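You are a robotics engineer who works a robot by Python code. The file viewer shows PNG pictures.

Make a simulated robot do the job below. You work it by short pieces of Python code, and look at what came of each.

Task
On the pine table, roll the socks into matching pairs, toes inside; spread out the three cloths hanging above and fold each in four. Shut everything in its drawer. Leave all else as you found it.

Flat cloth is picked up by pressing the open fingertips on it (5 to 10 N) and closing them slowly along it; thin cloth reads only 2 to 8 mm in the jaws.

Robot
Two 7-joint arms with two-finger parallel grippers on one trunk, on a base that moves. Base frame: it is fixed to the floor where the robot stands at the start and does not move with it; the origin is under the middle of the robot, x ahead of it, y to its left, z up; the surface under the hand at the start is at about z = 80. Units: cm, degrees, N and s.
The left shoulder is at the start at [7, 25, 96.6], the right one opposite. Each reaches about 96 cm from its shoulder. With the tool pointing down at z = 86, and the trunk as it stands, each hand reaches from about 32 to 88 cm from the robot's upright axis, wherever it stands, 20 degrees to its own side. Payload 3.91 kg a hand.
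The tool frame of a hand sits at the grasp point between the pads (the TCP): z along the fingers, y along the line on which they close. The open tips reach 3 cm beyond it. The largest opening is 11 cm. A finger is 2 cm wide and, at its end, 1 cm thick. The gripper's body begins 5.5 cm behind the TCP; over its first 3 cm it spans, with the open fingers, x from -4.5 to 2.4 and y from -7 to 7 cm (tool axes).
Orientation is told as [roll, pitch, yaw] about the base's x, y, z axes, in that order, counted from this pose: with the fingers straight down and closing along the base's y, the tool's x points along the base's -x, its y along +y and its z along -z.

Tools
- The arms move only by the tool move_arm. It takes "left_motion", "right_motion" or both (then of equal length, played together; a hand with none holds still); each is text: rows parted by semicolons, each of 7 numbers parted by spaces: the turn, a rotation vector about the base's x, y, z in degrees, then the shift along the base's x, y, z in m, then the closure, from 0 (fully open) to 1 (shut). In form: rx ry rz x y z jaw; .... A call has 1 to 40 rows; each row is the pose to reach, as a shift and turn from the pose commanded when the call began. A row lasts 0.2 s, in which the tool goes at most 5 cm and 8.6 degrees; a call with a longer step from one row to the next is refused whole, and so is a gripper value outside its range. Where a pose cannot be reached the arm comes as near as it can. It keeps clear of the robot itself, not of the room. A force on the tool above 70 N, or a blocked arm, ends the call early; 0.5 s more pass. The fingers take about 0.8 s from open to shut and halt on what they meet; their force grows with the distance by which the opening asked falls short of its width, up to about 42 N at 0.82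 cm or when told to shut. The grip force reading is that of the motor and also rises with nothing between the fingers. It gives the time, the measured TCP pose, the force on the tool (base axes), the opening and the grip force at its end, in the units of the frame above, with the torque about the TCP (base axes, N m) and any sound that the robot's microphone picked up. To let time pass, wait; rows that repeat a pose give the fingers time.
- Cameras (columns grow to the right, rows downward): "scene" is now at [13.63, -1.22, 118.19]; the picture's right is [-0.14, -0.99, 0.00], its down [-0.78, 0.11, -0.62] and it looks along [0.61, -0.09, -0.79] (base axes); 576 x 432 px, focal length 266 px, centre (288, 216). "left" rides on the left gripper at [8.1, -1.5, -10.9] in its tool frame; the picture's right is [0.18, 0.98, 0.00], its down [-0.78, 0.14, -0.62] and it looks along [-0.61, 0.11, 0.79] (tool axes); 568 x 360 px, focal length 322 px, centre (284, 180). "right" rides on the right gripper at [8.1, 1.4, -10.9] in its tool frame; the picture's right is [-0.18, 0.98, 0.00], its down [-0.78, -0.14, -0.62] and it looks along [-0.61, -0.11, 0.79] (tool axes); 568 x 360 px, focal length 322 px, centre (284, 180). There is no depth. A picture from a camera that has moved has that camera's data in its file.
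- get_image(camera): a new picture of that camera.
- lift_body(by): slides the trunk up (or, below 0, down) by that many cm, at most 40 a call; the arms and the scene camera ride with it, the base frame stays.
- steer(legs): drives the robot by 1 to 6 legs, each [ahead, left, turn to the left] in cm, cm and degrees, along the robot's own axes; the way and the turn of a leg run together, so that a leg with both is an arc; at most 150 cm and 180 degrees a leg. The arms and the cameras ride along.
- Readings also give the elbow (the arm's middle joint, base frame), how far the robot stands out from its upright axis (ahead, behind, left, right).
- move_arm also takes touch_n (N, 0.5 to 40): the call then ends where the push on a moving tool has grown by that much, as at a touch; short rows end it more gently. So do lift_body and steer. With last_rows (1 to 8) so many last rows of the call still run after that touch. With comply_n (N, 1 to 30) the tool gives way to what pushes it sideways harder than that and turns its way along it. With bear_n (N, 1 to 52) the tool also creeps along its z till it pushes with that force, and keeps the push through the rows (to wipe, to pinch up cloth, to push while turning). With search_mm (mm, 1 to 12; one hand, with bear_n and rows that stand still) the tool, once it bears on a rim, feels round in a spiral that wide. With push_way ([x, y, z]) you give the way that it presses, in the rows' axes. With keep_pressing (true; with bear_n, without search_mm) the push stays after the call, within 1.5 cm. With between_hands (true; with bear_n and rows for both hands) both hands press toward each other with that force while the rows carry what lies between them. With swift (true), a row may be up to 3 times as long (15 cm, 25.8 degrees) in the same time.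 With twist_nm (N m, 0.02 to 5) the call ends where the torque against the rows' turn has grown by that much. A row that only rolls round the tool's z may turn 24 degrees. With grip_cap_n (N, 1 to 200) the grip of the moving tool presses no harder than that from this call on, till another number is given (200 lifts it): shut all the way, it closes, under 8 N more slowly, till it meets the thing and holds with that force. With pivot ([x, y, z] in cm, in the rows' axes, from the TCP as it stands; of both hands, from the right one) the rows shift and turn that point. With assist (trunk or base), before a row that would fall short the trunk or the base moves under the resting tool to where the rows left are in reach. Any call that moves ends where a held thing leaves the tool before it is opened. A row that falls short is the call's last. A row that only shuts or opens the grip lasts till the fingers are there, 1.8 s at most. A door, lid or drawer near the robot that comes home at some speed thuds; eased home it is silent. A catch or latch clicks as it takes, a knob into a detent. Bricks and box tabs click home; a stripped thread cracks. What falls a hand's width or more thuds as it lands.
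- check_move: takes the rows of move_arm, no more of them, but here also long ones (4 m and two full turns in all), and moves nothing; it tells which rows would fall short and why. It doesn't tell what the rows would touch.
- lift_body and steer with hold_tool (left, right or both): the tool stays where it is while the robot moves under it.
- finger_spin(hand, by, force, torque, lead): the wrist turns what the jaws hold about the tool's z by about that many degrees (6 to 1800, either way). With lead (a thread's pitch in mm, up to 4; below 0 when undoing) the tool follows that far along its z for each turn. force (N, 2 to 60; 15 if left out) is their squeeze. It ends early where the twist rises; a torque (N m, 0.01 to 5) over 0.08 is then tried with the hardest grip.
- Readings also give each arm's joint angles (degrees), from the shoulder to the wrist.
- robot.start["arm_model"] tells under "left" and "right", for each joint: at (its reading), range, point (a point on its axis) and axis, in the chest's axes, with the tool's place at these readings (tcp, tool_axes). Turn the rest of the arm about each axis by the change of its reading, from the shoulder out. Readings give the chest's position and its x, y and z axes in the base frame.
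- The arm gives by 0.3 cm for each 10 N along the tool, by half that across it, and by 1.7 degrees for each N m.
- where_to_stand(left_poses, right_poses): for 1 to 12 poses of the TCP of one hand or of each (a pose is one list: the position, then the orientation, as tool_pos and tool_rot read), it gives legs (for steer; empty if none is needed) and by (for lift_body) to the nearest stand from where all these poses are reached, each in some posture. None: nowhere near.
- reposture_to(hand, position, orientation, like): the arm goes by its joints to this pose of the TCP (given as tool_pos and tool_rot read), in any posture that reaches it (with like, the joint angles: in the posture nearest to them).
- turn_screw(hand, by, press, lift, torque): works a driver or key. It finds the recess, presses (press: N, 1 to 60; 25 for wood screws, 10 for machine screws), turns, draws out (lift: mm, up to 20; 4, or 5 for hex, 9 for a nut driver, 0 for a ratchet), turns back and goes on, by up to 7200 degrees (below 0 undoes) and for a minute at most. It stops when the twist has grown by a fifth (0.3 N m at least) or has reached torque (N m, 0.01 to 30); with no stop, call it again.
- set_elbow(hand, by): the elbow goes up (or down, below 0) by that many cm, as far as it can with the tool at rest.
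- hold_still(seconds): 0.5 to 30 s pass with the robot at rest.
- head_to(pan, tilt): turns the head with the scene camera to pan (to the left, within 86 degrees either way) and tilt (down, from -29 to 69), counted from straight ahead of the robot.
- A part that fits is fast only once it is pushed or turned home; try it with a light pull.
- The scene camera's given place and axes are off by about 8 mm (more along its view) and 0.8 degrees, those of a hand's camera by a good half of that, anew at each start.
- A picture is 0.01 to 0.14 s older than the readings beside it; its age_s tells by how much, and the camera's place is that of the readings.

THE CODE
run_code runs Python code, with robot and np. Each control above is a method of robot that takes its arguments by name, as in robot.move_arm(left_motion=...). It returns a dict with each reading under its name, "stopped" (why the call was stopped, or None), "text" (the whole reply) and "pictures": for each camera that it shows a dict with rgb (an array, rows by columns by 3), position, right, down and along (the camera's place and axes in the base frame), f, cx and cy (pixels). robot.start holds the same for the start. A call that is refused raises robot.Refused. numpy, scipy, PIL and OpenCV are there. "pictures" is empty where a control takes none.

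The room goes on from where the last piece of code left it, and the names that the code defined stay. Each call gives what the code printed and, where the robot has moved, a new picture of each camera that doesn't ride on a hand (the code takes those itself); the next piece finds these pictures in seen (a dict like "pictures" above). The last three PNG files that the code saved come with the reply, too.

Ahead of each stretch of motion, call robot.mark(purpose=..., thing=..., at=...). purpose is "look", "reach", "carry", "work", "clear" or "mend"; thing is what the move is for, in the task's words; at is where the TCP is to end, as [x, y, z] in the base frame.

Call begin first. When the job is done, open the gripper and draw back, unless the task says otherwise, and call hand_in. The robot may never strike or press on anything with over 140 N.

Request:
begin()

```text
The code runs in /workdir/runs/start0.
t: 0.0
left_tool_pos: [66.82, 17.92, 89.07]
left_tool_rot: [-0.1, -0.1, 0.0]
left_contact_force: [0.0, 0.0, 0.0]
left_moment: [0.0, 0.0, 0.0]
left_width: 11.0
left_grip_force: 0.0
left_joint angles: [103.6, 32.4, -93.7, 81.8, -79.3, 94.8, -130.5]
left_elbow: [40.9, 44.69, 104.69]
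right_tool_pos: [59.35, -27.47, 83.6]
right_tool_rot: [0.1, 0.4, 0.2]
right_contact_force: [0.0, 0.0, 0.0]
right_moment: [0.0, 0.0, 0.0]
right_width: 11.0
right_grip_force: 0.1
right_joint angles: [90.9, 50.0, -81.8, 100.3, -87.7, 98.6, -129.7]
right_elbow: [34.2, -54.39, 97.3]
trunk travel left (down, up): [-40.1, 53.9]
robot x, y, heading: [-0.08, -0.05, 0.2]
stands out: [72.0, 29.0, 52.0, 62.0]
chest position: [0.42, -0.04, 96.59]
chest axes: [[1.0, -0.0001, -0.0044], [0.0001, 1.0, 0.0005], [0.0044, -0.0005, 1.0]]
head pan, tilt: [-8.2, 51.6]
at 0 s; pictures: scene
```

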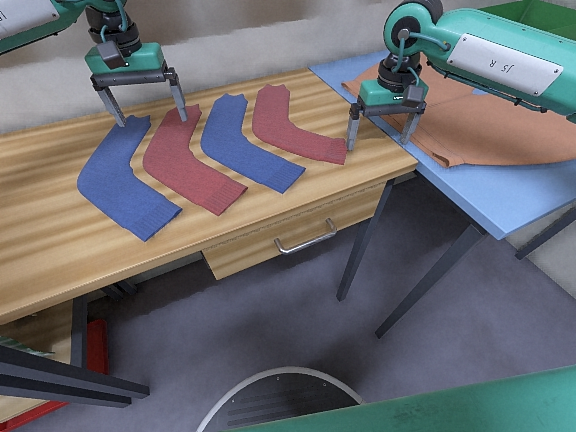

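```python
import numpy as np, json
from PIL import Image
print({k:(v if k not in('pictures',) else list(v.keys())) for k,v in robot.start.items()})
print([m for m in dir(robot) if not m.startswith('_')])
P={}
for c in ['scene','left','right']:
    r=robot.get_image(camera=c)
    p=r['pictures'][c]; P[c]=p
    print(c,{k:v for k,v in p.items() if k!='rgb'})
    im=Image.fromarray(p['rgb']); im.resize((im.width*2,im.height*2),Image.LANCZOS).save(c+'.png')
```

```text
{'stopped': None, 'text': 't: 0.0\nleft_tool_pos: [66.82, 17.92, 89.07]\nleft_tool_rot: [-0.1, -0.1, 0.0]\nleft_contact_force: [0.0, 0.0, 0.0]\nleft_moment: [0.0, 0.0, 0.0]\nleft_width: 11.0\nleft_grip_force: 0.0\nleft_joint angles: [103.6, 32.4, -93.7, 81.8, -79.3, 94.8, -130.5]\nleft_elbow: [40.9, 44.69, 104.69]\nright_tool_pos: [59.35, -27.47, 83.6]\nright_tool_rot: [0.1, 0.4, 0.2]\nright_contact_force: [0.0, 0.0, 0.0]\nright_moment: [0.0, 0.0, 0.0]\nright_width: 11.0\nright_grip_force: 0.1\nright_joint angles: [90.9, 50.0, -81.8, 100.3, -87.7, 98.6, -129.7]\nright_elbow: [34.2, -54.39, 97.3]\ntrunk travel left (down, up): [-40.1, 53.9]\nrobot x, y, heading: [-0.08, -0.05, 0.2]\nstands out: [72.0, 29.0, 52.0, 62.0]\nchest position: [0.42, -0.04, 96.59]\nchest axes: [[1.0, -0.0001, -0.0044], [0.0001, 1.0, 0.0005], [0.0044, -0.0005, 1.0]]\nhead pan, tilt: [-8.2, 51.6]', 't': 0.0, 'left_tool_pos': [66.82, 17.92, 89.07], 'left_tool_rot': [-0.1, -0.1, 0.0], 'left_contact_force': [0.0, 0.0, 0.0], 'left_moment': [0.0, 0.0, 0.0], 'left_width': 11.0, 'left_grip_force': 0.0, 'left_joint angles': [103.6, 32.4, -93.7, 81.8, -79.3, 94.8, -130.5], 'left_elbow': [40.9, 44.69, 104.69], 'right_tool_pos': [59.35, -27.47, 83.6], 'right_tool_rot': [0.1, 0.4, 0.2], 'right_contact_force': [0.0, 0.0, 0.0], 'right_moment': [0.0,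 0.0, 0.0], 'right_width': 11.0, 'right_grip_force': 0.1, 'right_joint angles': [90.9, 50.0, -81.8, 100.3, -87.7, 98.6, -129.7], 'right_elbow': [34.2, -54.39, 97.3], 'trunk travel left (down, up)': [-40.1, 53.9], 'robot x, y, heading': [-0.08, -0.05, 0.2], 'stands out': [72.0, 29.0, 52.0, 62.0], 'chest position': [0.42, -0.04, 96.59], 'chest axes': [[1.0, -0.0001, -0.0044], [0.0001, 1.0, 0.0005], [0.0044, -0.0005, 1.0]], 'head pan, tilt': [-8.2, 51.6], 'pictures': ['scene', 'right', 'left'], 'arm_model': {'left': {'at': [103.62, 32.38, -93.73, 81.77, -79.32, 94.81, -130.49], 'range': [[-66.0, 170.0], [-23.0, 147.0], [-147.0, 147.0], [2.0, 144.0], [-164.0, 164.0], [-115.0, 115.0], [-172.0, 172.0]], 'point': [[6.58, 17.48, 0.05], [6.58, 25.04, 0.05], [16.42, 31.47, 2.48], [40.44, 44.79, 8.27], [49.57, 37.12, 9.75], [65.83, 18.07, 12.11], [65.89, 18.05, 6.61]], 'axis': [[0.0, -1.0, 0.0005], [-0.2396, 0.0004, 0.9709], [-0.8199, -0.5357, -0.2021], [0.2053, 0.0545, -0.9772], [-0.6464, 0.7573, -0.0935], [0.7602, 0.6496, 0.0062], [-0.0111, 0.0034, 0.9999]], 'slides': [False, False, False, False, False, False, False], 'tcp': [66.04, 18.0, -6.89], 'tool_axes': [[-0.9999, -0.0004, -0.0111], [-0.0004, 1.0, -0.0034], [0.0111, -0.0034, -0.9999]]}, 'right': {'at': [90.89, 50.03, -81.83, 100.28, -87.67, 98.61, -129.68], 'range': [[-66.0, 170.0], [-23.0, 147.0], [-147.0, 147.0], [2.0, 144.0], [-164.0, 164.0], [-115.0, 115.0], [-172.0, 172.0]], 'point': [[6.58, -17.4, 0.07], [6.58, -24.96, 0.07], [14.29, -34.15, 0.23], [33.78, -54.34, 0.91], [42.76, -46.59, 2.79], [58.58, -27.41, 6.62], [58.59, -27.4, 1.12]], 'axis': [[0.0, -1.0, 0.0005], [0.0198, -0.0005, -0.9998], [0.6423, -0.7664, 0.0131], [-0.1286, -0.0909, 0.9875], [0.6289, 0.7625, 0.1521], [-0.7714, 0.6363, -0.0007], [0.002, 0.0014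, -1.0]], 'slides': [False, False, False, False, False, False, False], 'tcp': [58.62, -27.38, -12.38], 'tool_axes': [[-1.0, -0.0027, -0.002], [-0.0027, 1.0, 0.0014], [0.002, 0.0014, -1.0]]}}}
['Refused', 'start']
scene {'position': array([ 13.63,  -1.22, 118.19]), 'right': array([-1.423e-01, -9.898e-01,  2.000e-04]), 'down': array([-0.7785,  0.1118, -0.6176]), 'along': array([ 0.6113, -0.0881, -0.7865]), 'f': 265.5, 'cx': 288.0, 'cy': 216.0, 'age_s': 0.043}
left {'position': array([ 58.79,  16.49, 100.02]), 'right': array([-0.1774,  0.9841, -0.0032]), 'down': array([0.7744, 0.1416, 0.6167]), 'along': array([ 0.6074,  0.1069, -0.7872]), 'f': 321.6, 'cx': 284.0, 'cy': 180.0, 'age_s': 0.022}
right {'position': array([ 51.4 , -26.14,  94.54]), 'right': array([0.1769, 0.9843, 0.001 ]), 'down': array([ 0.78  , -0.1408,  0.6098]), 'along': array([ 0.6003, -0.107 , -0.7926]), 'f': 321.6, 'cx': 284.0, 'cy': 180.0, 'age_s': 0.041}
at 0 s; pictures: scene.png, left.png, right.png
```

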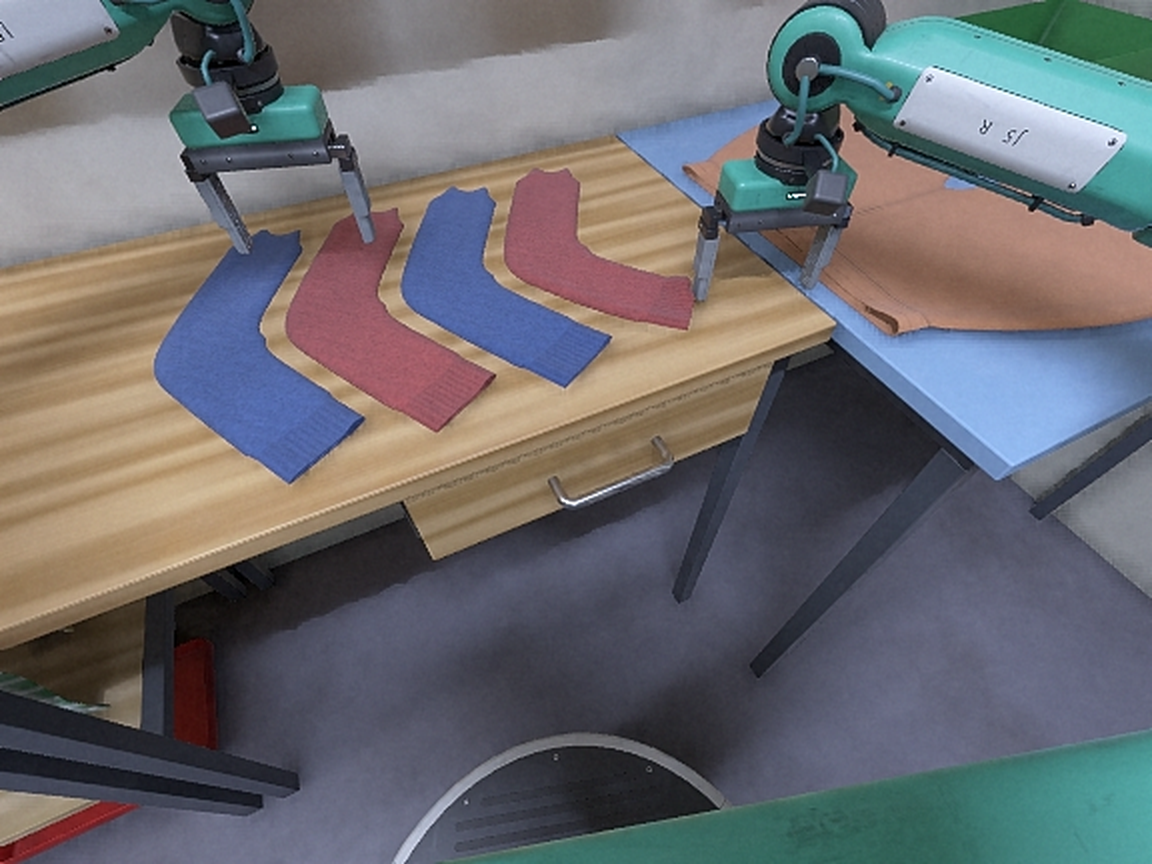

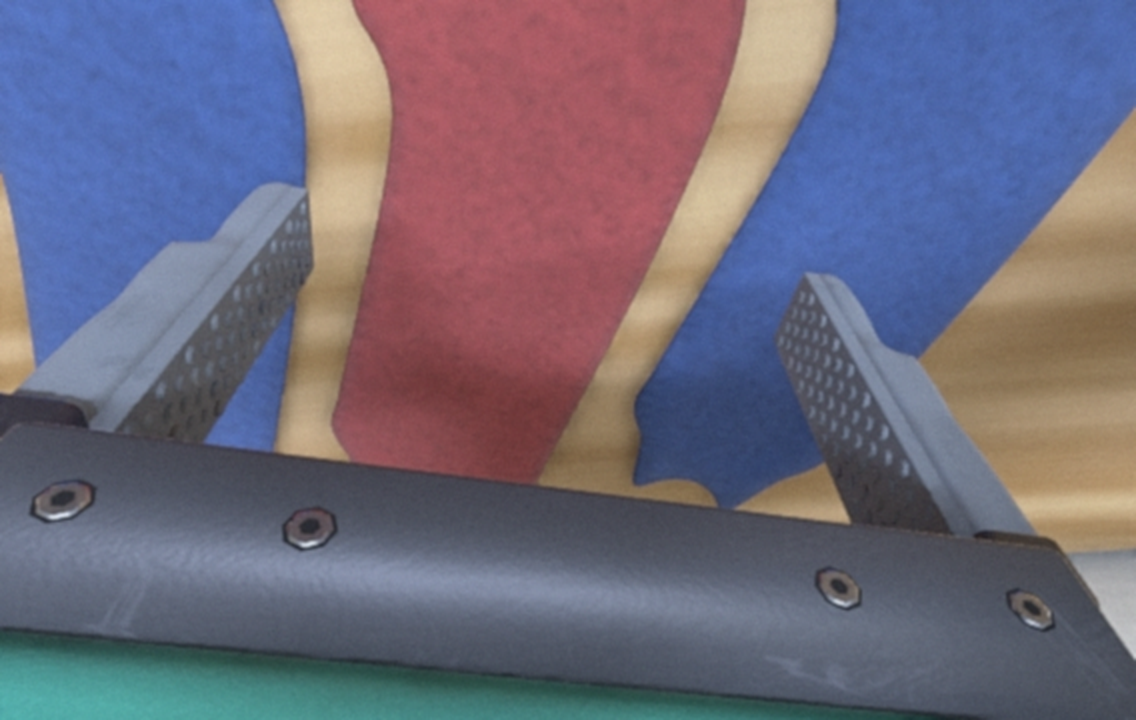

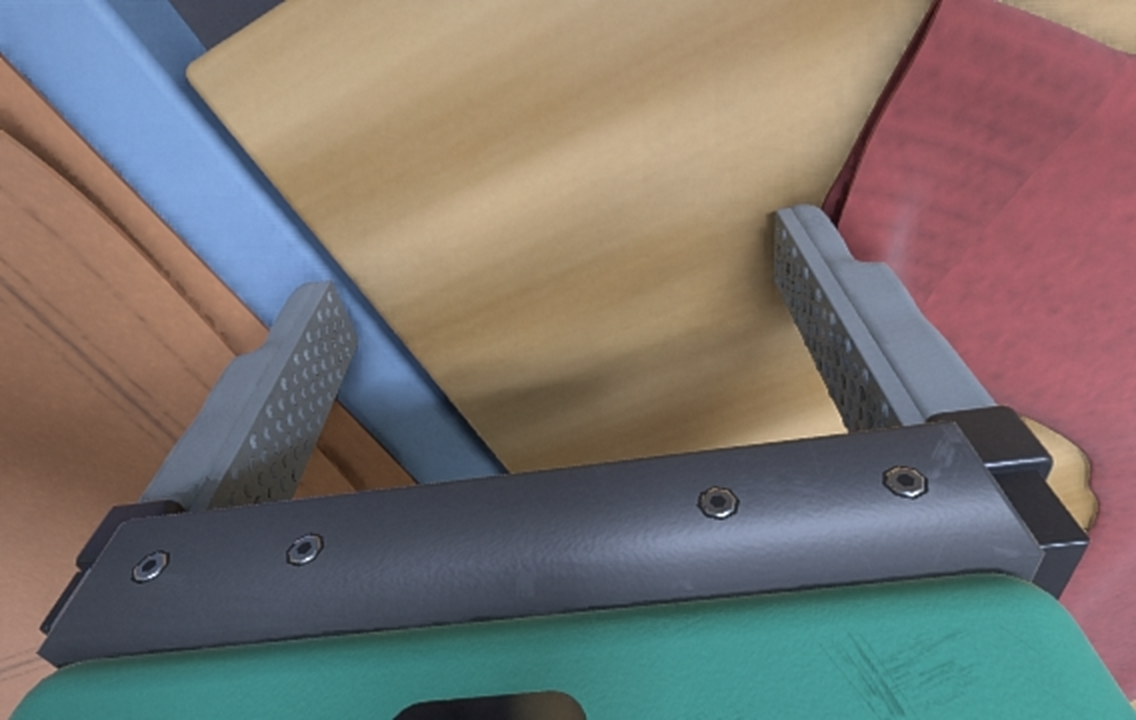

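```python
def save(p,name,s=2):
    im=Image.fromarray(p['rgb']); im.resize((int(im.width*s),int(im.height*s)),Image.LANCZOS).save(name+'.png')
def shot(c,name=None,s=2):
    p=robot.get_image(camera=c)['pictures'][c]
    if name: save(p,name,s)
    return p
robot.mark(purpose="look",thing="three cloths hanging above the pine table",at=[66.8,17.9,89.1])
r=robot.head_to(pan=25,tilt=15)
print(r['text'])
S1=shot('scene','s1')
```

```text
t: 1.4
left_tool_pos: [66.82, 17.89, 89.08]
left_tool_rot: [-0.1, -0.1, 0.0]
left_contact_force: [-0.1, 0.1, 0.1]
left_moment: [-0.02, -0.01, 0.0]
left_width: 11.0
left_grip_force: 0.1
left_joint angles: [103.6, 32.3, -93.7, 81.7, -79.3, 94.9, -130.5]
left_elbow: [40.9, 44.69, 104.69]
right_tool_pos: [59.35, -27.5, 83.6]
right_tool_rot: [0.2, 0.4, 0.2]
right_contact_force: [0.1, -0.1, -0.2]
right_moment: [0.01, 0.02, 0.0]
right_width: 11.0
right_grip_force: 0.0
right_joint angles: [90.9, 50.1, -81.8, 100.2, -87.6, 98.6, -129.7]
right_elbow: [34.2, -54.39, 97.3]
trunk travel left (down, up): [-40.1, 53.9]
robot x, y, heading: [-0.08, -0.05, 0.2]
stands out: [72.0, 29.0, 52.0, 62.0]
chest position: [0.42, -0.04, 96.59]
chest axes: [[1.0, -0.0001, -0.0044], [0.0001, 1.0, 0.0004], [0.0044, -0.0004, 1.0]]
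head pan, tilt: [25.1, 15.1]
at 1 s; pictures: scene, s1.png
```

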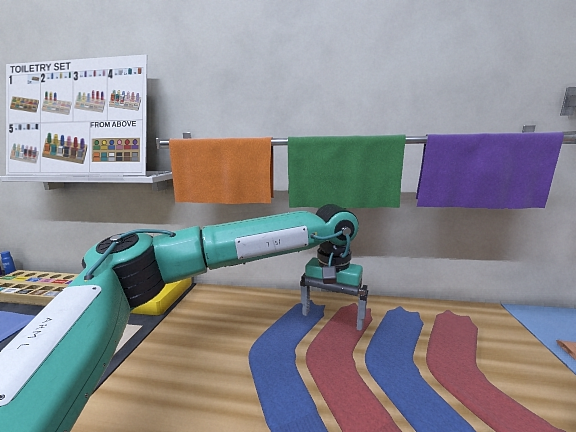

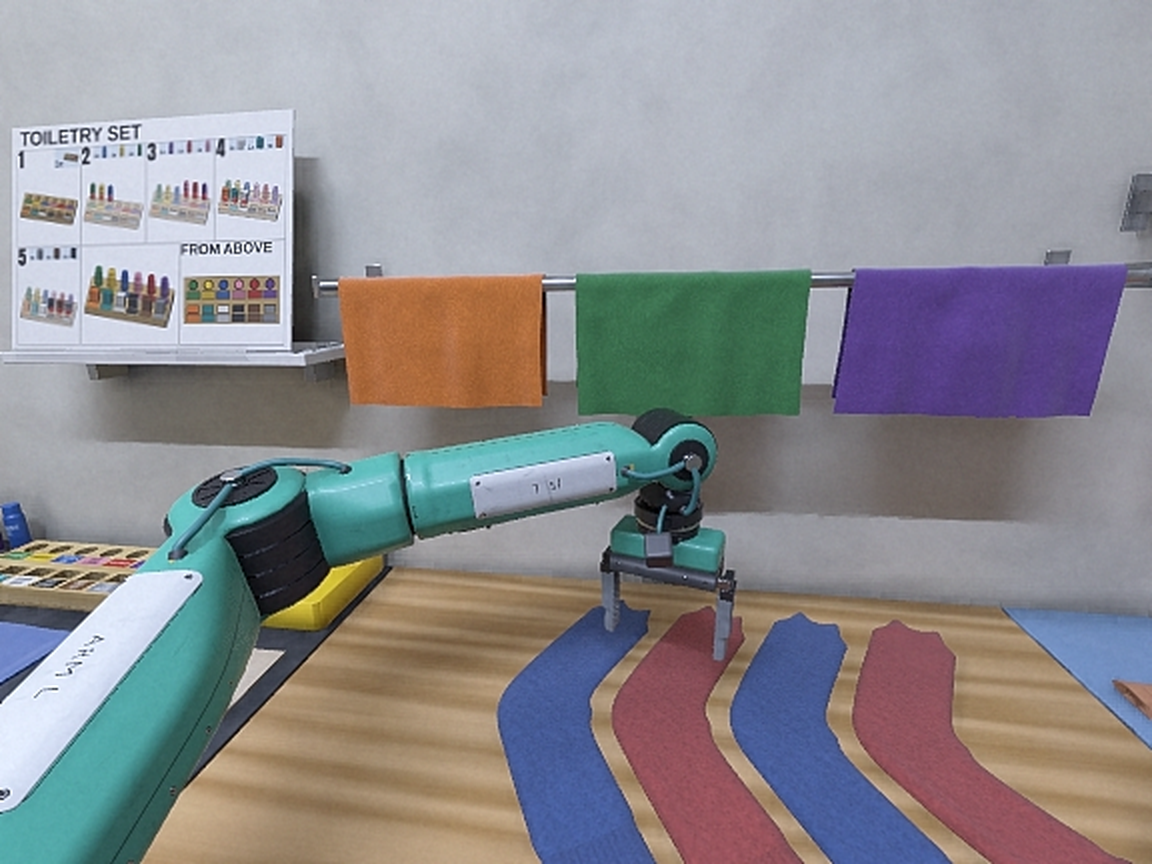

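```python
S0=P['scene']
robot.mark(purpose="look",thing="pine table and its drawer",at=[66.8,17.9,89.1])
r=robot.head_to(pan=25,tilt=48)
S2=shot('scene','s2')
def ray(p,u,v):
    d=p['along']+p['right']*(u-p['cx'])/p['f']+p['down']*(v-p['cy'])/p['f']
    return np.array(p['position'],float),d/np.linalg.norm(d)
def onz(p,u,v,z=80):
    o,d=ray(p,u,v); return o+d*(z-o[2])/d[2]
def proj(p,X):
    X=np.asarray(X,float)-p['position']; 
    return np.stack([p['cx']+p['f']*(X@p['right'])/(X@p['along']),p['cy']+p['f']*(X@p['down'])/(X@p['along'])],-1)
def tri(obs):
    A=np.zeros((3,3));b=np.zeros(3)
    for p,u,v in obs:
        o,d=ray(p,u,v);M=np.eye(3)-np.outer(d,d);A+=M;b+=M@o
    X=np.linalg.solve(A,b)
    return X,[np.round(proj(p,X)-[u,v],1) for p,u,v in obs]
np.set_printoptions(precision=2,suppress=True)
for n,(u,v) in dict(fr=(835,325),br=(615,135),f1=(0,625),f2=(400,482)).items(): print(n,onz(S0,u/2,v/2))
for n,(u,v) in dict(bl=(392,568),br=(1003,607),l=(175,800)).items(): print(n,onz(S1,u/2,v/2))
R=P['right']
print(tri([(S0,835/2,325/2),(R,187/2,68/2)]))
```

```text
fr [ 53.94 -35.46  80.  ]
br [103.36 -20.56  80.  ]
f1 [31.86 37.54 80.  ]
f2 [40.09 10.11 80.  ]
bl [72.76 64.73 80.  ]
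br [101.17 -22.68  80.  ]
l [33.39 52.78 80.  ]
(array([ 53.17, -34.53,  80.68]), [array([-1.3,  0.3]), array([-7.2, -0.2])])
at 3 s; pictures: scene, s2.png
```

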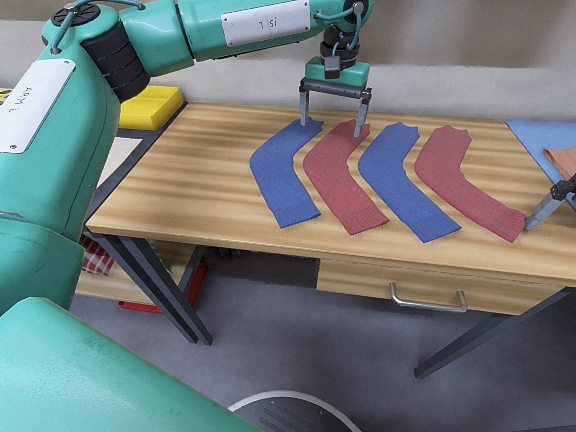

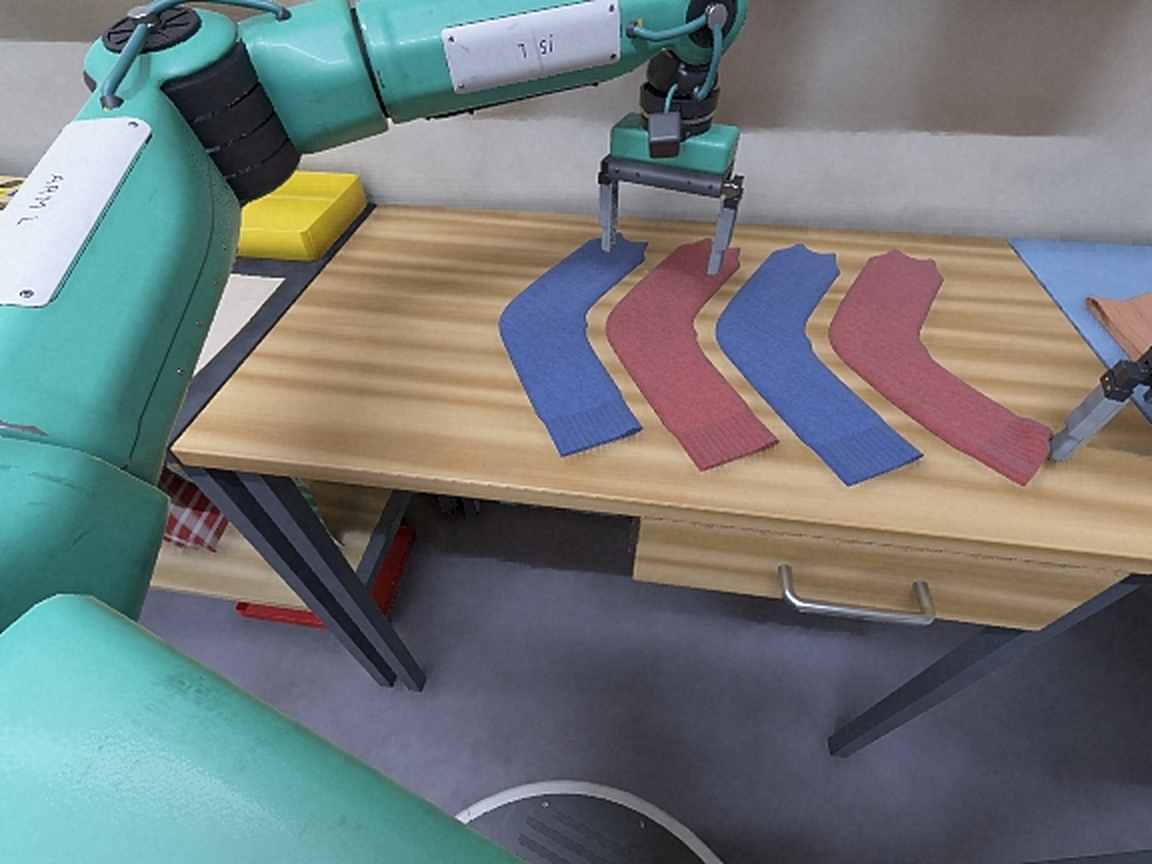

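```python
import cv2
for n,(u,v) in dict(fl=(172,447),bl=(374,206),br=(1008,239),f2=(1152,560),f3=(640,505)).items(): print(n,onz(S2,u/2,v/2))
TH=np.radians(17.0)
def setT(deg):
    global TH,EU,EV,RT
    TH=np.radians(deg);EU=np.array([np.cos(TH),np.sin(TH),0]);EV=np.array([-np.sin(TH),np.cos(TH),0]);RT=np.stack([EU,EV,[0,0,1]],1)
setT(17)
def toT(X): return np.asarray(X,float)@RT
def toB(X): return np.asarray(X,float)@RT.T
def top(p,name,u0=30,u1=100,v0=-60,v1=50,z=80,s=10,grid=5,marks=[]):
    us=u1-np.arange(int((u1-u0)*s))/s; vs=v1-np.arange(int((v1-v0)*s))/s
    V,U=np.meshgrid(vs,us)
    X=toB(np.stack([U,V,np.full_like(U,z)],-1))
    px=proj(p,X).astype(np.float32)
    im=cv2.remap(p['rgb'],px[...,0]-0.5,px[...,1]-0.5,cv2.INTER_CUBIC)
    im[((X-p['position'])@p['along'])<0]=0
    raw=im.copy()
    if grid:
        ov=im.copy()
        for u in np.arange(np.ceil(u0/grid)*grid,u1,grid):
            y=int(round((u1-u)*s));cv2.line(ov,(0,y),(im.shape[1],y),(255,255,255),1)
        for v in np.arange(np.ceil(v0/grid)*grid,v1,grid):
            x=int(round((v1-v)*s));cv2.line(ov,(x,0),(x,im.shape[0]),(255,255,255),1)
        im=cv2.addWeighted(ov,0.35,im,0.65,0)
        for u in np.arange(np.ceil(u0/grid)*grid,u1,grid):
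            cv2.putText(im,'%g'%u,(2,int((u1-u)*s)+4),0,0.45,(255,255,0),1,cv2.LINE_AA)
        for v in np.arange(np.ceil(v0/grid)*grid,v1,grid):
            cv2.putText(im,'%g'%v,(int((v1-v)*s)-10,12),0,0.45,(255,255,0),1,cv2.LINE_AA)
    for m in marks:
        cv2.circle(im,(int((v1-m[1])*s),int((u1-m[0])*s)),3,(0,255,0),-1)
    if name: Image.fromarray(im).save(name+'.png')
    return raw
top(S2,'t2');top(S0,'t0');
```

```text
fl [26.52 52.47 80.  ]
bl [74.39 67.45 80.  ]
br [104.56 -22.35  80.  ]
f2 [ 51.56 -29.42  80.  ]
f3 [39.17  9.64 80.  ]
at 3 s; pictures: t2.png, t0.png
```

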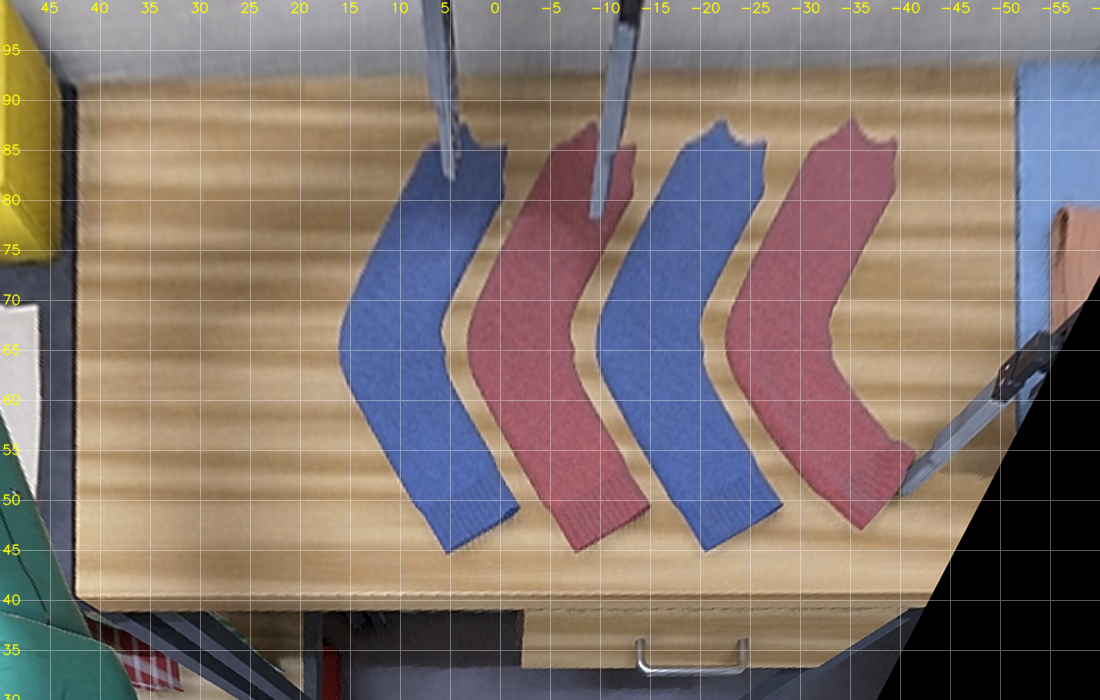

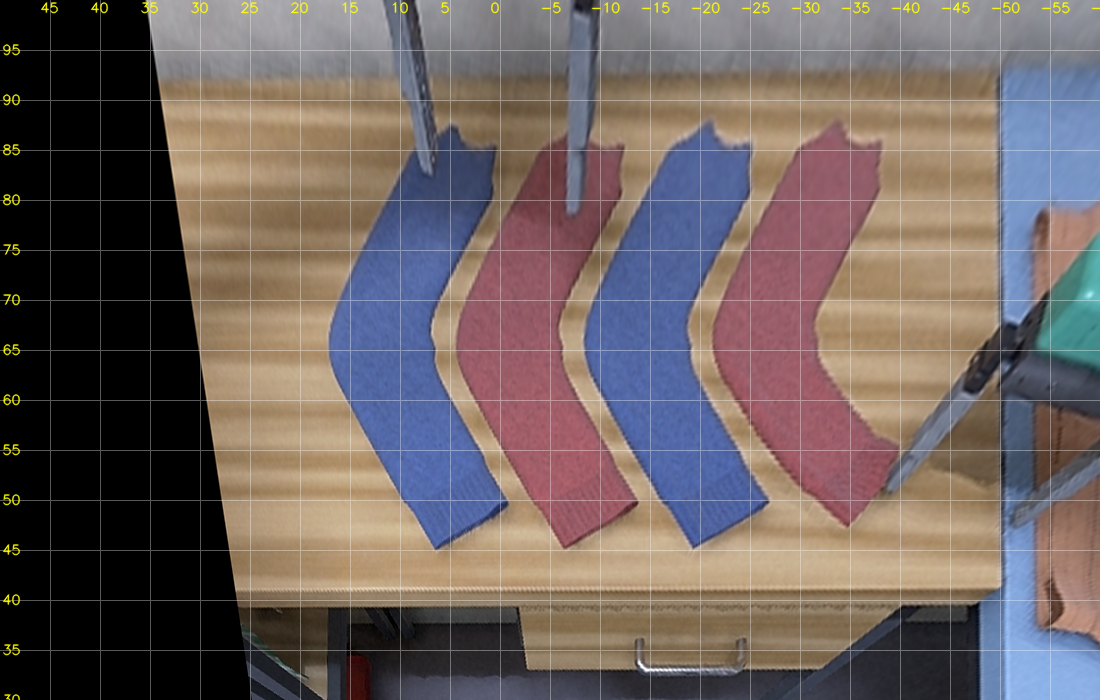

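```python
def crop(p,x0,y0,x1,y1,s=6,grid=10,pts=[]):
    im=cv2.resize(p['rgb'][y0:y1,x0:x1],None,fx=s,fy=s,interpolation=cv2.INTER_CUBIC)
    if grid:
        for x in range(-(-x0//grid)*grid,x1,grid):
            cv2.line(im,((x-x0)*s,0),((x-x0)*s,8),(255,255,0),1);cv2.putText(im,str(x),((x-x0)*s-10,20),0,0.4,(255,255,0),1,cv2.LINE_AA)
        for y in range(-(-y0//grid)*grid,y1,grid):
            cv2.line(im,(0,(y-y0)*s),(8,(y-y0)*s),(255,255,0),1);cv2.putText(im,str(y),(10,(y-y0)*s+4),0,0.4,(255,255,0),1,cv2.LINE_AA)
    for q in pts:
        cv2.circle(im,(int((q[0]-x0)*s),int((q[1]-y0)*s)),2,(0,255,0),-1)
    return im
def sv(im,name): Image.fromarray(im).save(name+'.png')
from scipy.spatial.transform import Rotation as Rot
R0=np.diag([-1.,1,-1])
def Rtool(rpy): return Rot.from_euler('xyz',rpy,degrees=True).as_matrix()@R0
def tips(pos,rpy,w):
    R=Rtool(rpy);return np.array([np.array(pos)+R@np.array([x,sg*(w/2+t),3]) for sg in(1,-1) for x in(1,-1) for t in (0,1)])
TL=tips([66.82,17.92,89.07],[-0.1,-0.1,0],11);TR=tips([59.35,-27.47,83.6],[0.1,0.4,0.2],11)
sv(crop(S0,70,70,250,250,6,pts=proj(S0,TL)),'a')
sv(crop(S0,240,60,430,210,6,pts=proj(S0,TR)),'b')
sv(crop(S2,270,80,560,250,4,pts=list(proj(S2,TR))+list(proj(S2,TL))),'c')
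```

```text
at 3 s; pictures: a.png, b.png, c.png
```

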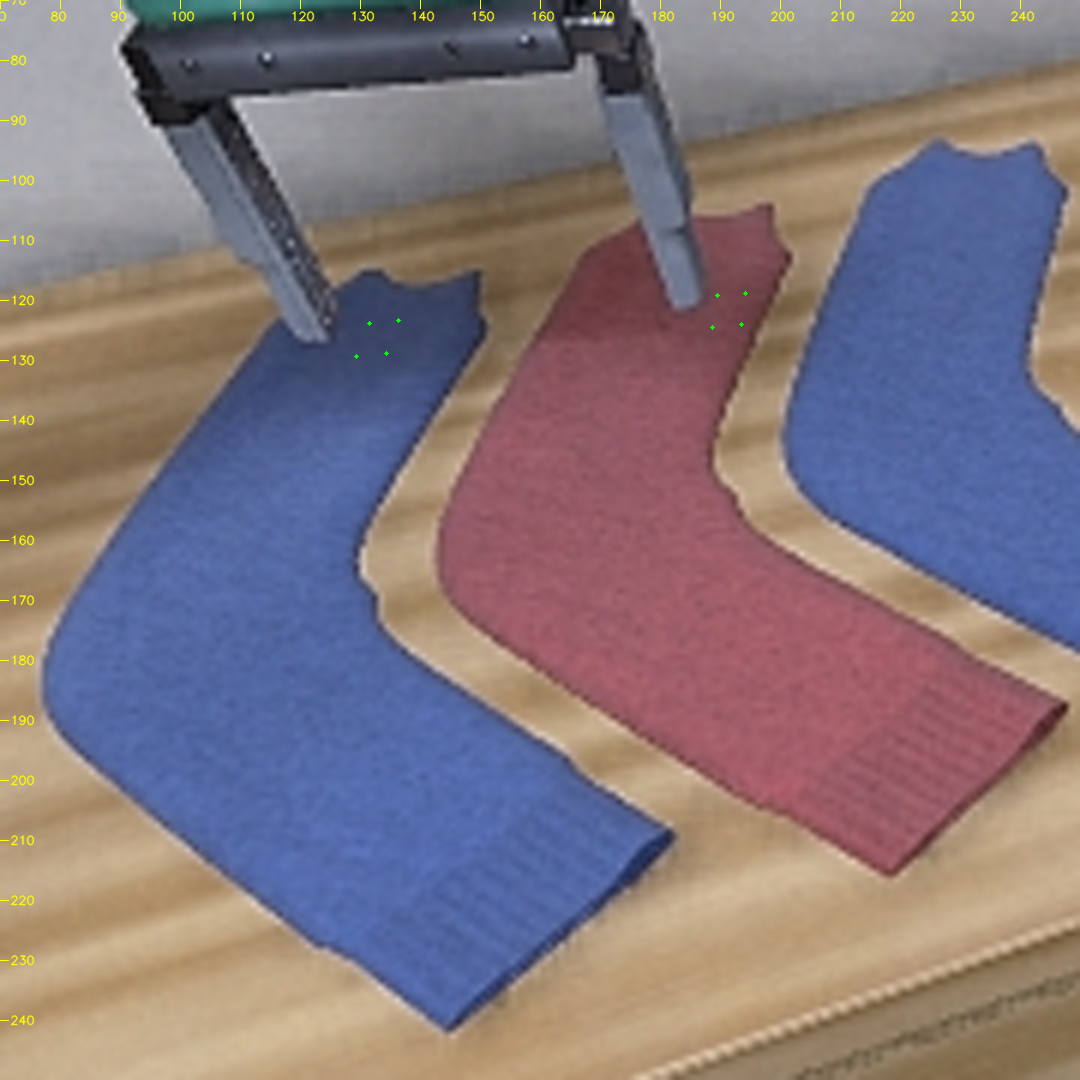

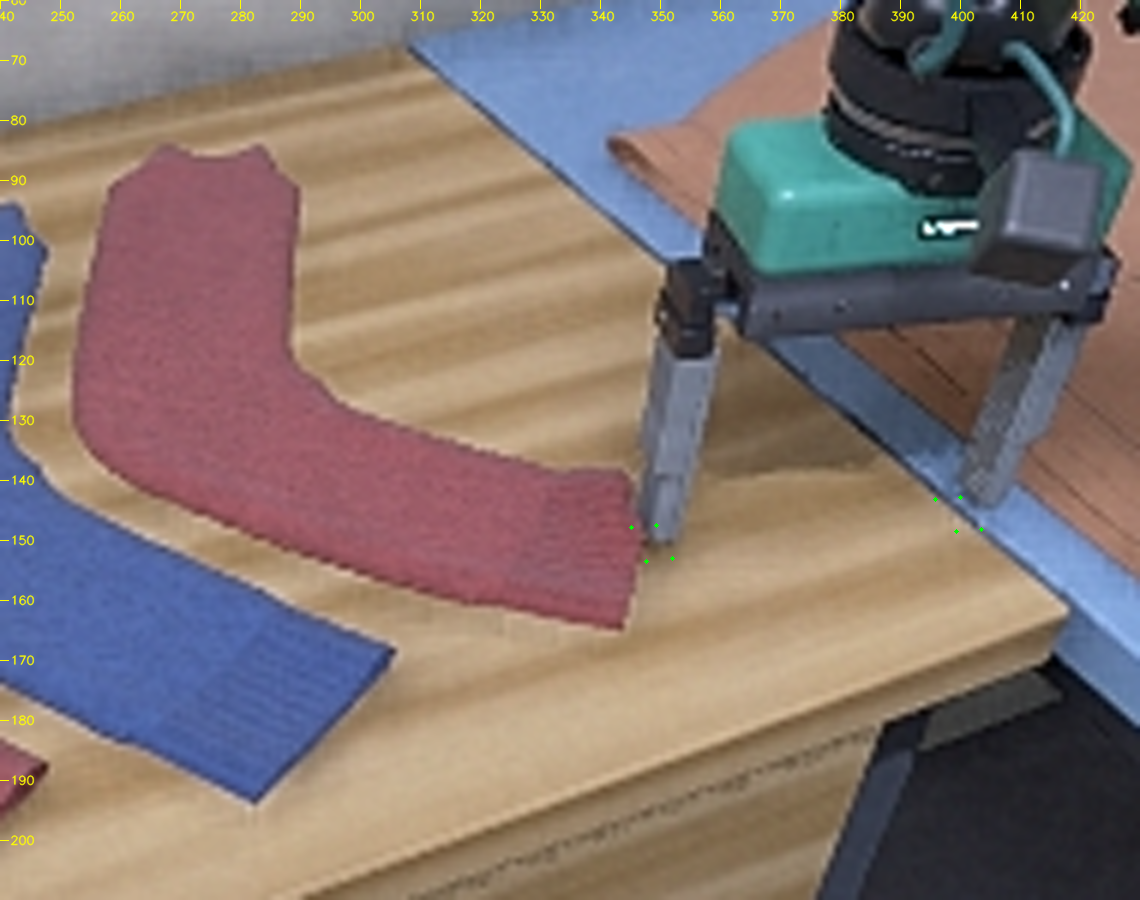

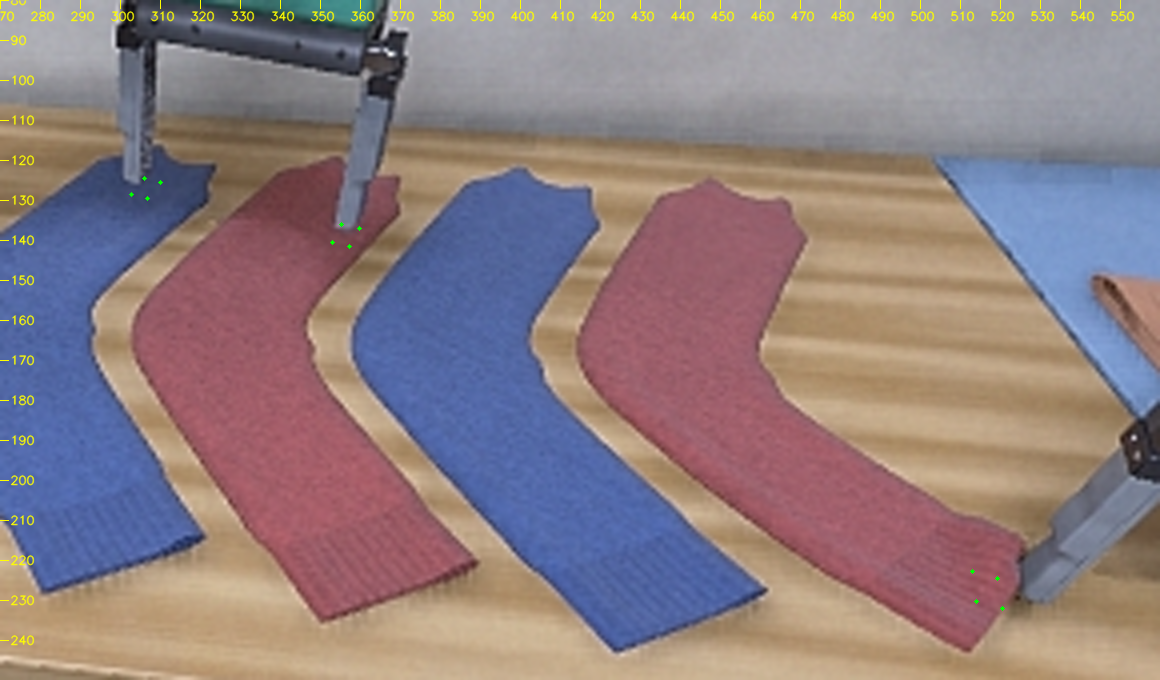

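```python
from scipy.optimize import least_squares
m0=[(144.8,241.8),(182.7,208.8),(218.7,216.3),(248.2,187.7),(282.7,193.8),(306,168.5),(344.2,165.2),(150,115),(198.7,104),(226.3,93.5),(242.7,93.7),(268,84.2),(283.7,84.3),(307.8,67.7)]
m2=[(281,228.3),(321.3,214.8),(351,235.5),(389.8,221),(424,243.3),(462,227.8),(512.5,243.3),(324,121.3),(370,124),(400.5,121.8),(417.8,126.8),(447.8,124.8),(467.5,130),(503.5,119)]
def tipc(pos,rpy,w,sg): return np.array(pos)+Rtool(rpy)@np.array([0.9,sg*(w/2+0.5),2.95])
LP=([66.82,17.92,89.07],[-0.1,-0.1,0]);RP=([59.35,-27.47,83.6],[0.1,0.4,0.2])
FID=[(S0,tipc(*LP,11,1),(122,127)),(S0,tipc(*LP,11,-1),(184,121.5)),(S0,tipc(*RP,11,1),(350,150.5)),(S0,tipc(*RP,11,-1),(404.5,144.7)),
(S2,tipc(*LP,11,1),(303,126)),(S2,tipc(*LP,11,-1),(356.5,137)),(S2,tipc(*RP,11,1),(527.5,230))]
def corr(p,c):
    M=np.stack([p['right'],p['down'],p['along']],1)
    M2=M@Rot.from_rotvec(np.radians(c[:3])).as_matrix()
    q=dict(p);q.update(right=M2[:,0],down=M2[:,1],along=M2[:,2],position=np.array(p['position'])+M@c[3:6],f=p['f']*(1+c[6]/100));return q
def res(c,fs):
    a,b=corr(S0,c),corr(S2,c);r=[]
    for u,w in zip(m0,m2): r+=list((proj(b,onz(a,*u,80.3))-w)/0.6)
    for p,X,u in FID: r+=list((proj(corr(p,c),X)-u)/1.5)
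    r+=list(c[:3]/0.6)+list(c[3:6]/[0.6,0.6,1.5])+[c[6]/fs]
    return np.array(r)
for fs in (0.01,3):
    o=least_squares(res,np.zeros(7),args=(fs,));print(o.x,o.cost);print(o.fun)
```

```text
[ 0.4  -0.26  0.5   0.64  0.3   2.33  0.  ] 7.9462446876921415
[ 0.08  0.13  0.46 -1.14 -0.22  0.39 -0.47  0.05  0.55 -0.45 -0.82 -0.15
  0.69  0.45  0.47 -0.19  0.26  0.21 -0.09  0.15 -0.82 -0.02  1.29  0.06
 -0.95 -0.34  0.06  1.26  0.72  0.03  0.38  0.03 -0.03 -0.19 -0.56 -0.01
  0.12 -0.05 -0.57  0.37  0.16 -0.3   0.66 -0.43  0.83  1.06  0.5   1.55
  0.  ]
[ 0.42 -0.26  0.49  0.63  0.32  2.28  0.1 ] 7.932780824598291
[ 0.04  0.15  0.45 -1.13 -0.25  0.39 -0.48  0.05  0.52 -0.47 -0.84 -0.17
  0.65  0.41  0.5  -0.17  0.3   0.23 -0.05  0.17 -0.78 -0.01  1.34  0.07
 -0.9  -0.33  0.1   1.27  0.73  0.02  0.38  0.03 -0.02 -0.19 -0.56 -0.
  0.13 -0.05 -0.57  0.38  0.15 -0.31  0.7  -0.43  0.82  1.06  0.54  1.52
  0.03]
at 3 s; pictures: none, as the robot has not moved
```

```python
CS=least_squares(res,np.zeros(7),args=(0.01,)).x
S0c,S1c,S2c=[corr(p,CS) for p in (S0,S1,S2)]
top(S2c,'t2');top(S0c,'t0');
for n,(u,v) in dict(fl=(172,447),bl=(374,206),br=(1008,239),f2=(1152,560),f3=(640,505)).items(): print(n,toT(onz(S2c,u/2,v/2)))
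for n,(u,v) in dict(fr=(835,325),br=(615,135),f1=(0,625),f2=(400,482)).items(): print(n,toT(onz(S0c,u/2,v/2)))
def onu(p,u,v,U):
    o,d=ray(p,u,v);o=toT(o);d=toT(d);return o+d*(U-o[0])/d[0]
for U in (42,43,44):
    print(U,[onu(S0c,u/2,v/2,U) for u,v in [(403,503),(435,560),(745,435),(553,481),(657,440)]])
for U in (78,82,86):
    print(U,[onu(S1c,u/2,v/2,U) for u,v in [(338,277),(543,274),(350,404),(543,407),(576,274),(810,269),(579,414),(799,415),(855,268),(1126,264),(834,413),(1090,416)]])
sv(crop(S1,140,100,576,230,3,grid=20),'a')
```

```text
fl [41.49 40.74 80.  ]
bl [90.43 41.2  80.  ]
br [ 90.77 -49.62  80.  ]
f2 [ 40.64 -40.94  80.  ]
f3 [40.64 -2.31 80.  ]
fr [ 40.77 -48.41  80.  ]
br [ 90.79 -49.39  80.  ]
f1 [41.56 24.26 80.  ]
f2 [41.19 -3.21 80.  ]
42 [array([42.  , -2.58, 75.95]), array([42.  , -2.85, 64.18]), array([ 42.  , -42.9 ,  63.31]), array([ 42.  , -16.71,  70.1 ]), array([ 42.  , -29.17,  70.01])]
43 [array([43.  , -2.45, 74.54]), array([43.  , -2.73, 62.35]), array([ 43.  , -44.19,  61.45]), array([ 43.  , -17.07,  68.49]), array([ 43.  , -29.98,  68.39])]
44 [array([44.  , -2.32, 73.13]), array([44.  , -2.61, 60.53]), array([ 44.  , -45.47,  59.6 ]), array([ 44.  , -17.44,  66.87]), array([ 44.  , -30.78,  66.77])]
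78 [array([ 78.  ,  36.29, 125.31]), array([ 78.  ,  11.78, 125.26]), array([ 78.  ,  36.76, 110.1 ]), array([ 78.  ,  12.21, 110.19]), array([ 78.  ,   8.09, 125.2 ]), array([ 78.  , -16.35, 125.31]), array([ 78.  ,   7.92, 109.43]), array([ 78.  , -16.68, 109.83]), array([ 78.  , -20.72, 125.34]), array([ 78.  , -45.13, 125.28]), array([ 78.  , -20.32, 110.14]), array([ 78.  , -45.21, 110.34])]
82 [array([ 82.  ,  38.74, 125.44]), array([ 82.  ,  12.6 , 125.39]), array([ 82.  ,  39.24, 109.22]), array([ 82.  ,  13.06, 109.31]), array([ 82.  ,   8.66, 125.32]), array([ 82.  , -17.4 , 125.44]), array([ 82.  ,   8.48, 108.5 ]), array([ 82.  , -17.76, 108.93]), array([ 82.  , -22.06, 125.46]), array([ 82.  , -48.09, 125.41]), array([ 82.  , -21.63, 109.26]), array([ 82.  , -48.18, 109.47])]
86 [array([ 86.  ,  41.19, 125.57]), array([ 86.  ,  13.42, 125.51]), array([ 86.  ,  41.71, 108.34]), array([ 86.  ,  13.91, 108.43]), array([ 86.  ,   9.24, 125.44]), array([ 86.  , -18.45, 125.57]), array([ 86.  ,   9.05, 107.57]), array([ 86.  , -18.83, 108.03]), array([ 86.  , -23.4 , 125.59]), array([ 86.  , -51.05, 125.53]), array([ 86.  , -22.94, 108.38]), array([ 86.  , -51.14, 108.6 ])]
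at 3 s; pictures: t2.png, t0.png, a.png
```

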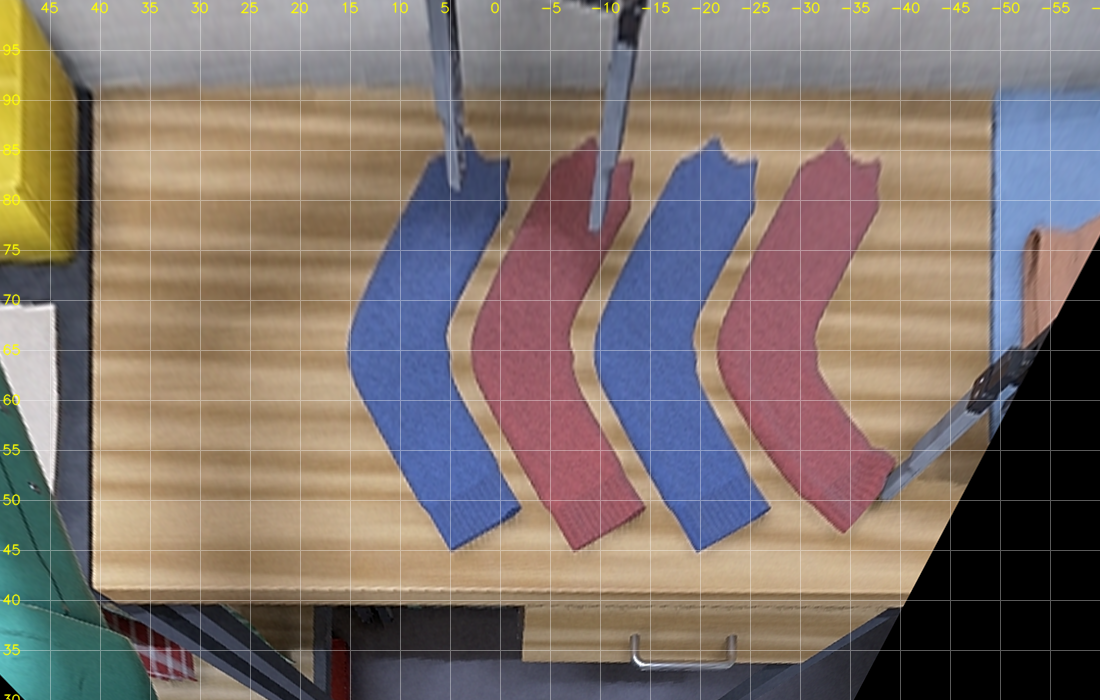

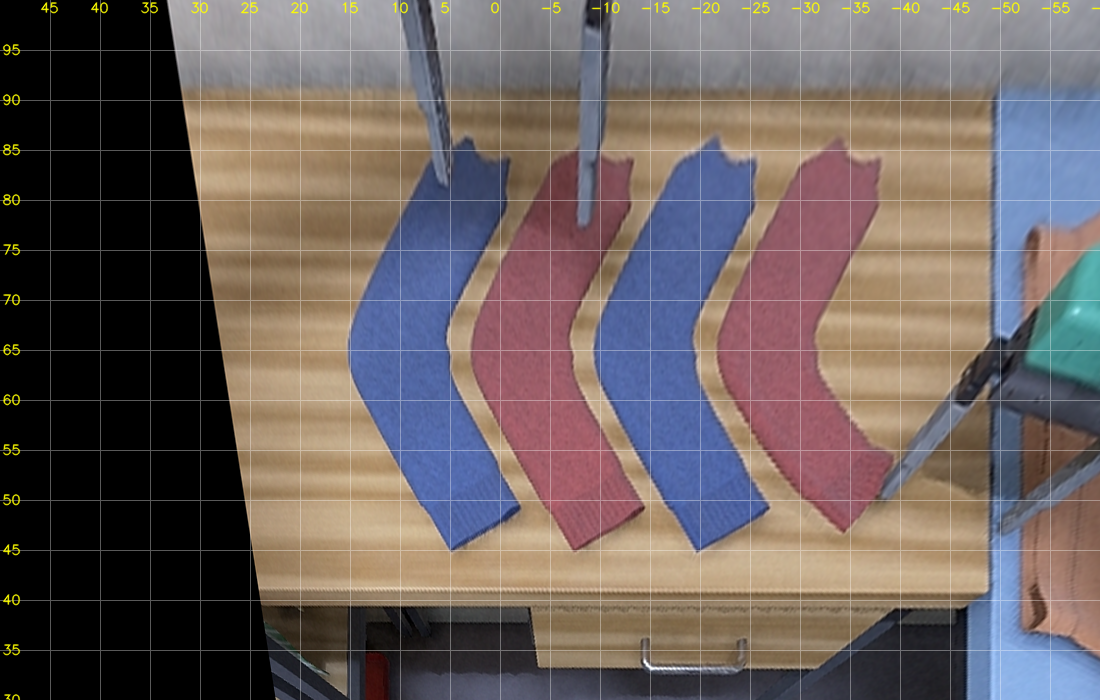

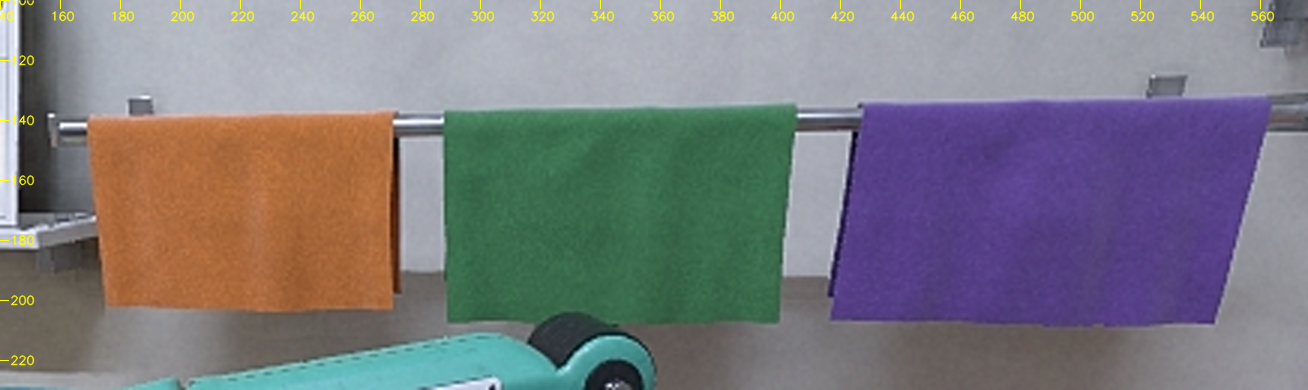

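```python
setT(16.7)
ST={'r':r}
def upd(r): ST['r']=r; return r
def brief(r=None):
    r=r or ST['r']
    print('t',r['t'],'stopped',r['stopped'],'base',r['robot x, y, heading'],'chest z',r['chest position'][2])
    for h in('left','right'):
        print(' ',h,'T',toT(r[h+'_tool_pos']),'rot',r[h+'_tool_rot'],'F',toT(r[h+'_contact_force']),'w',r[h+'_width'],'g',r[h+'_grip_force'],'q',r[h+'_joint angles'],'elbT',toT(r[h+'_elbow']))
    ex=[l for l in r['text'].split('\n') if not any(l.startswith(k) for k in('t:','left_tool','right_tool','left_contact','right_contact','left_moment','right_moment','left_width','right_width','left_grip_f','right_grip_f','left_joint','right_joint','left_elbow','right_elbow','trunk travel','robot x','stands out','chest','head pan'))]
    if ex: print('  |',' | '.join(ex))
def leg_to(u,v,hdg=None):
    x,y,h=ST['r']['robot x, y, heading']; hdg=np.degrees(TH) if hdg is None else hdg
    d=toB([u,v,0])[:2]-[x,y]; c,s=np.cos(np.radians(h)),np.sin(np.radians(h))
    d=np.array([c*d[0]+s*d[1],-s*d[0]+c*d[1]]); t=np.radians(hdg-h)
    if abs(t)>1e-3:
        M=np.array([[np.sin(t),-(1-np.cos(t))],[1-np.cos(t),np.sin(t)]])/t; d=np.linalg.solve(M,d)
    return [float(d[0]),float(d[1]),float(hdg-h)]
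def scene(name=None,s=2):
    p=corr(shot('scene',name,s),CS);return p
robot.mark(purpose="reach",thing="socks",at=[66.8,17.9,89.1])
upd(robot.lift_body(by=17,hold_tool='left'));brief()
lg=leg_to(6,-8);print(lg)
upd(robot.steer(legs=[lg],hold_tool='left'));brief()
upd(robot.head_to(pan=0,tilt=40))
S3=scene('s3');top(S3,'t3');
```

```text
t 5.8 stopped None base [-0.08, -0.05, 0.2] chest z 113.54
  left T [69.1  -2.07 89.03] rot [-0.1, -0.1, 0.0] F [ 0.16 -0.15 -0.1 ] w 11.0 g 0.0 q [91.1, 32.9, -99.6, 84.0, -88.3, 80.9, -129.1] elbT [ 52.9   31.22 113.91]
  right T [ 48.91 -43.35 100.55] rot [0.1, 0.5, 0.1] F [0.34 0.11 0.1 ] w 11.0 g 0.0 q [90.8, 50.1, -81.8, 100.4, -87.6, 98.6, -129.6] elbT [ 17.13 -61.94 114.31]
[7.197172256461489, -7.0428652728757495, 16.5]
t 8.8 stopped None base [8.08, -5.8, 16.8] chest z 113.54
  left T [69.19 -1.66 89.06] rot [-0.2, 0.0, 0.6] F [-0.03 -0.1  -0.3 ] w 11.0 g 0.2 q [90.5, 22.3, -98.4, 86.4, -89.1, 81.6, -132.2] elbT [ 50.8   30.48 113.59]
  right T [ 65.44 -35.37 100.58] rot [0.2, 0.4, 16.9] F [ 0.35 -0.21  0.  ] w 11.0 g 0.0 q [90.9, 50.1, -81.8, 100.5, -87.6, 98.7, -129.6] elbT [ 40.29 -62.31 114.33]
at 10 s; pictures: scene, s3.png, t3.png
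```

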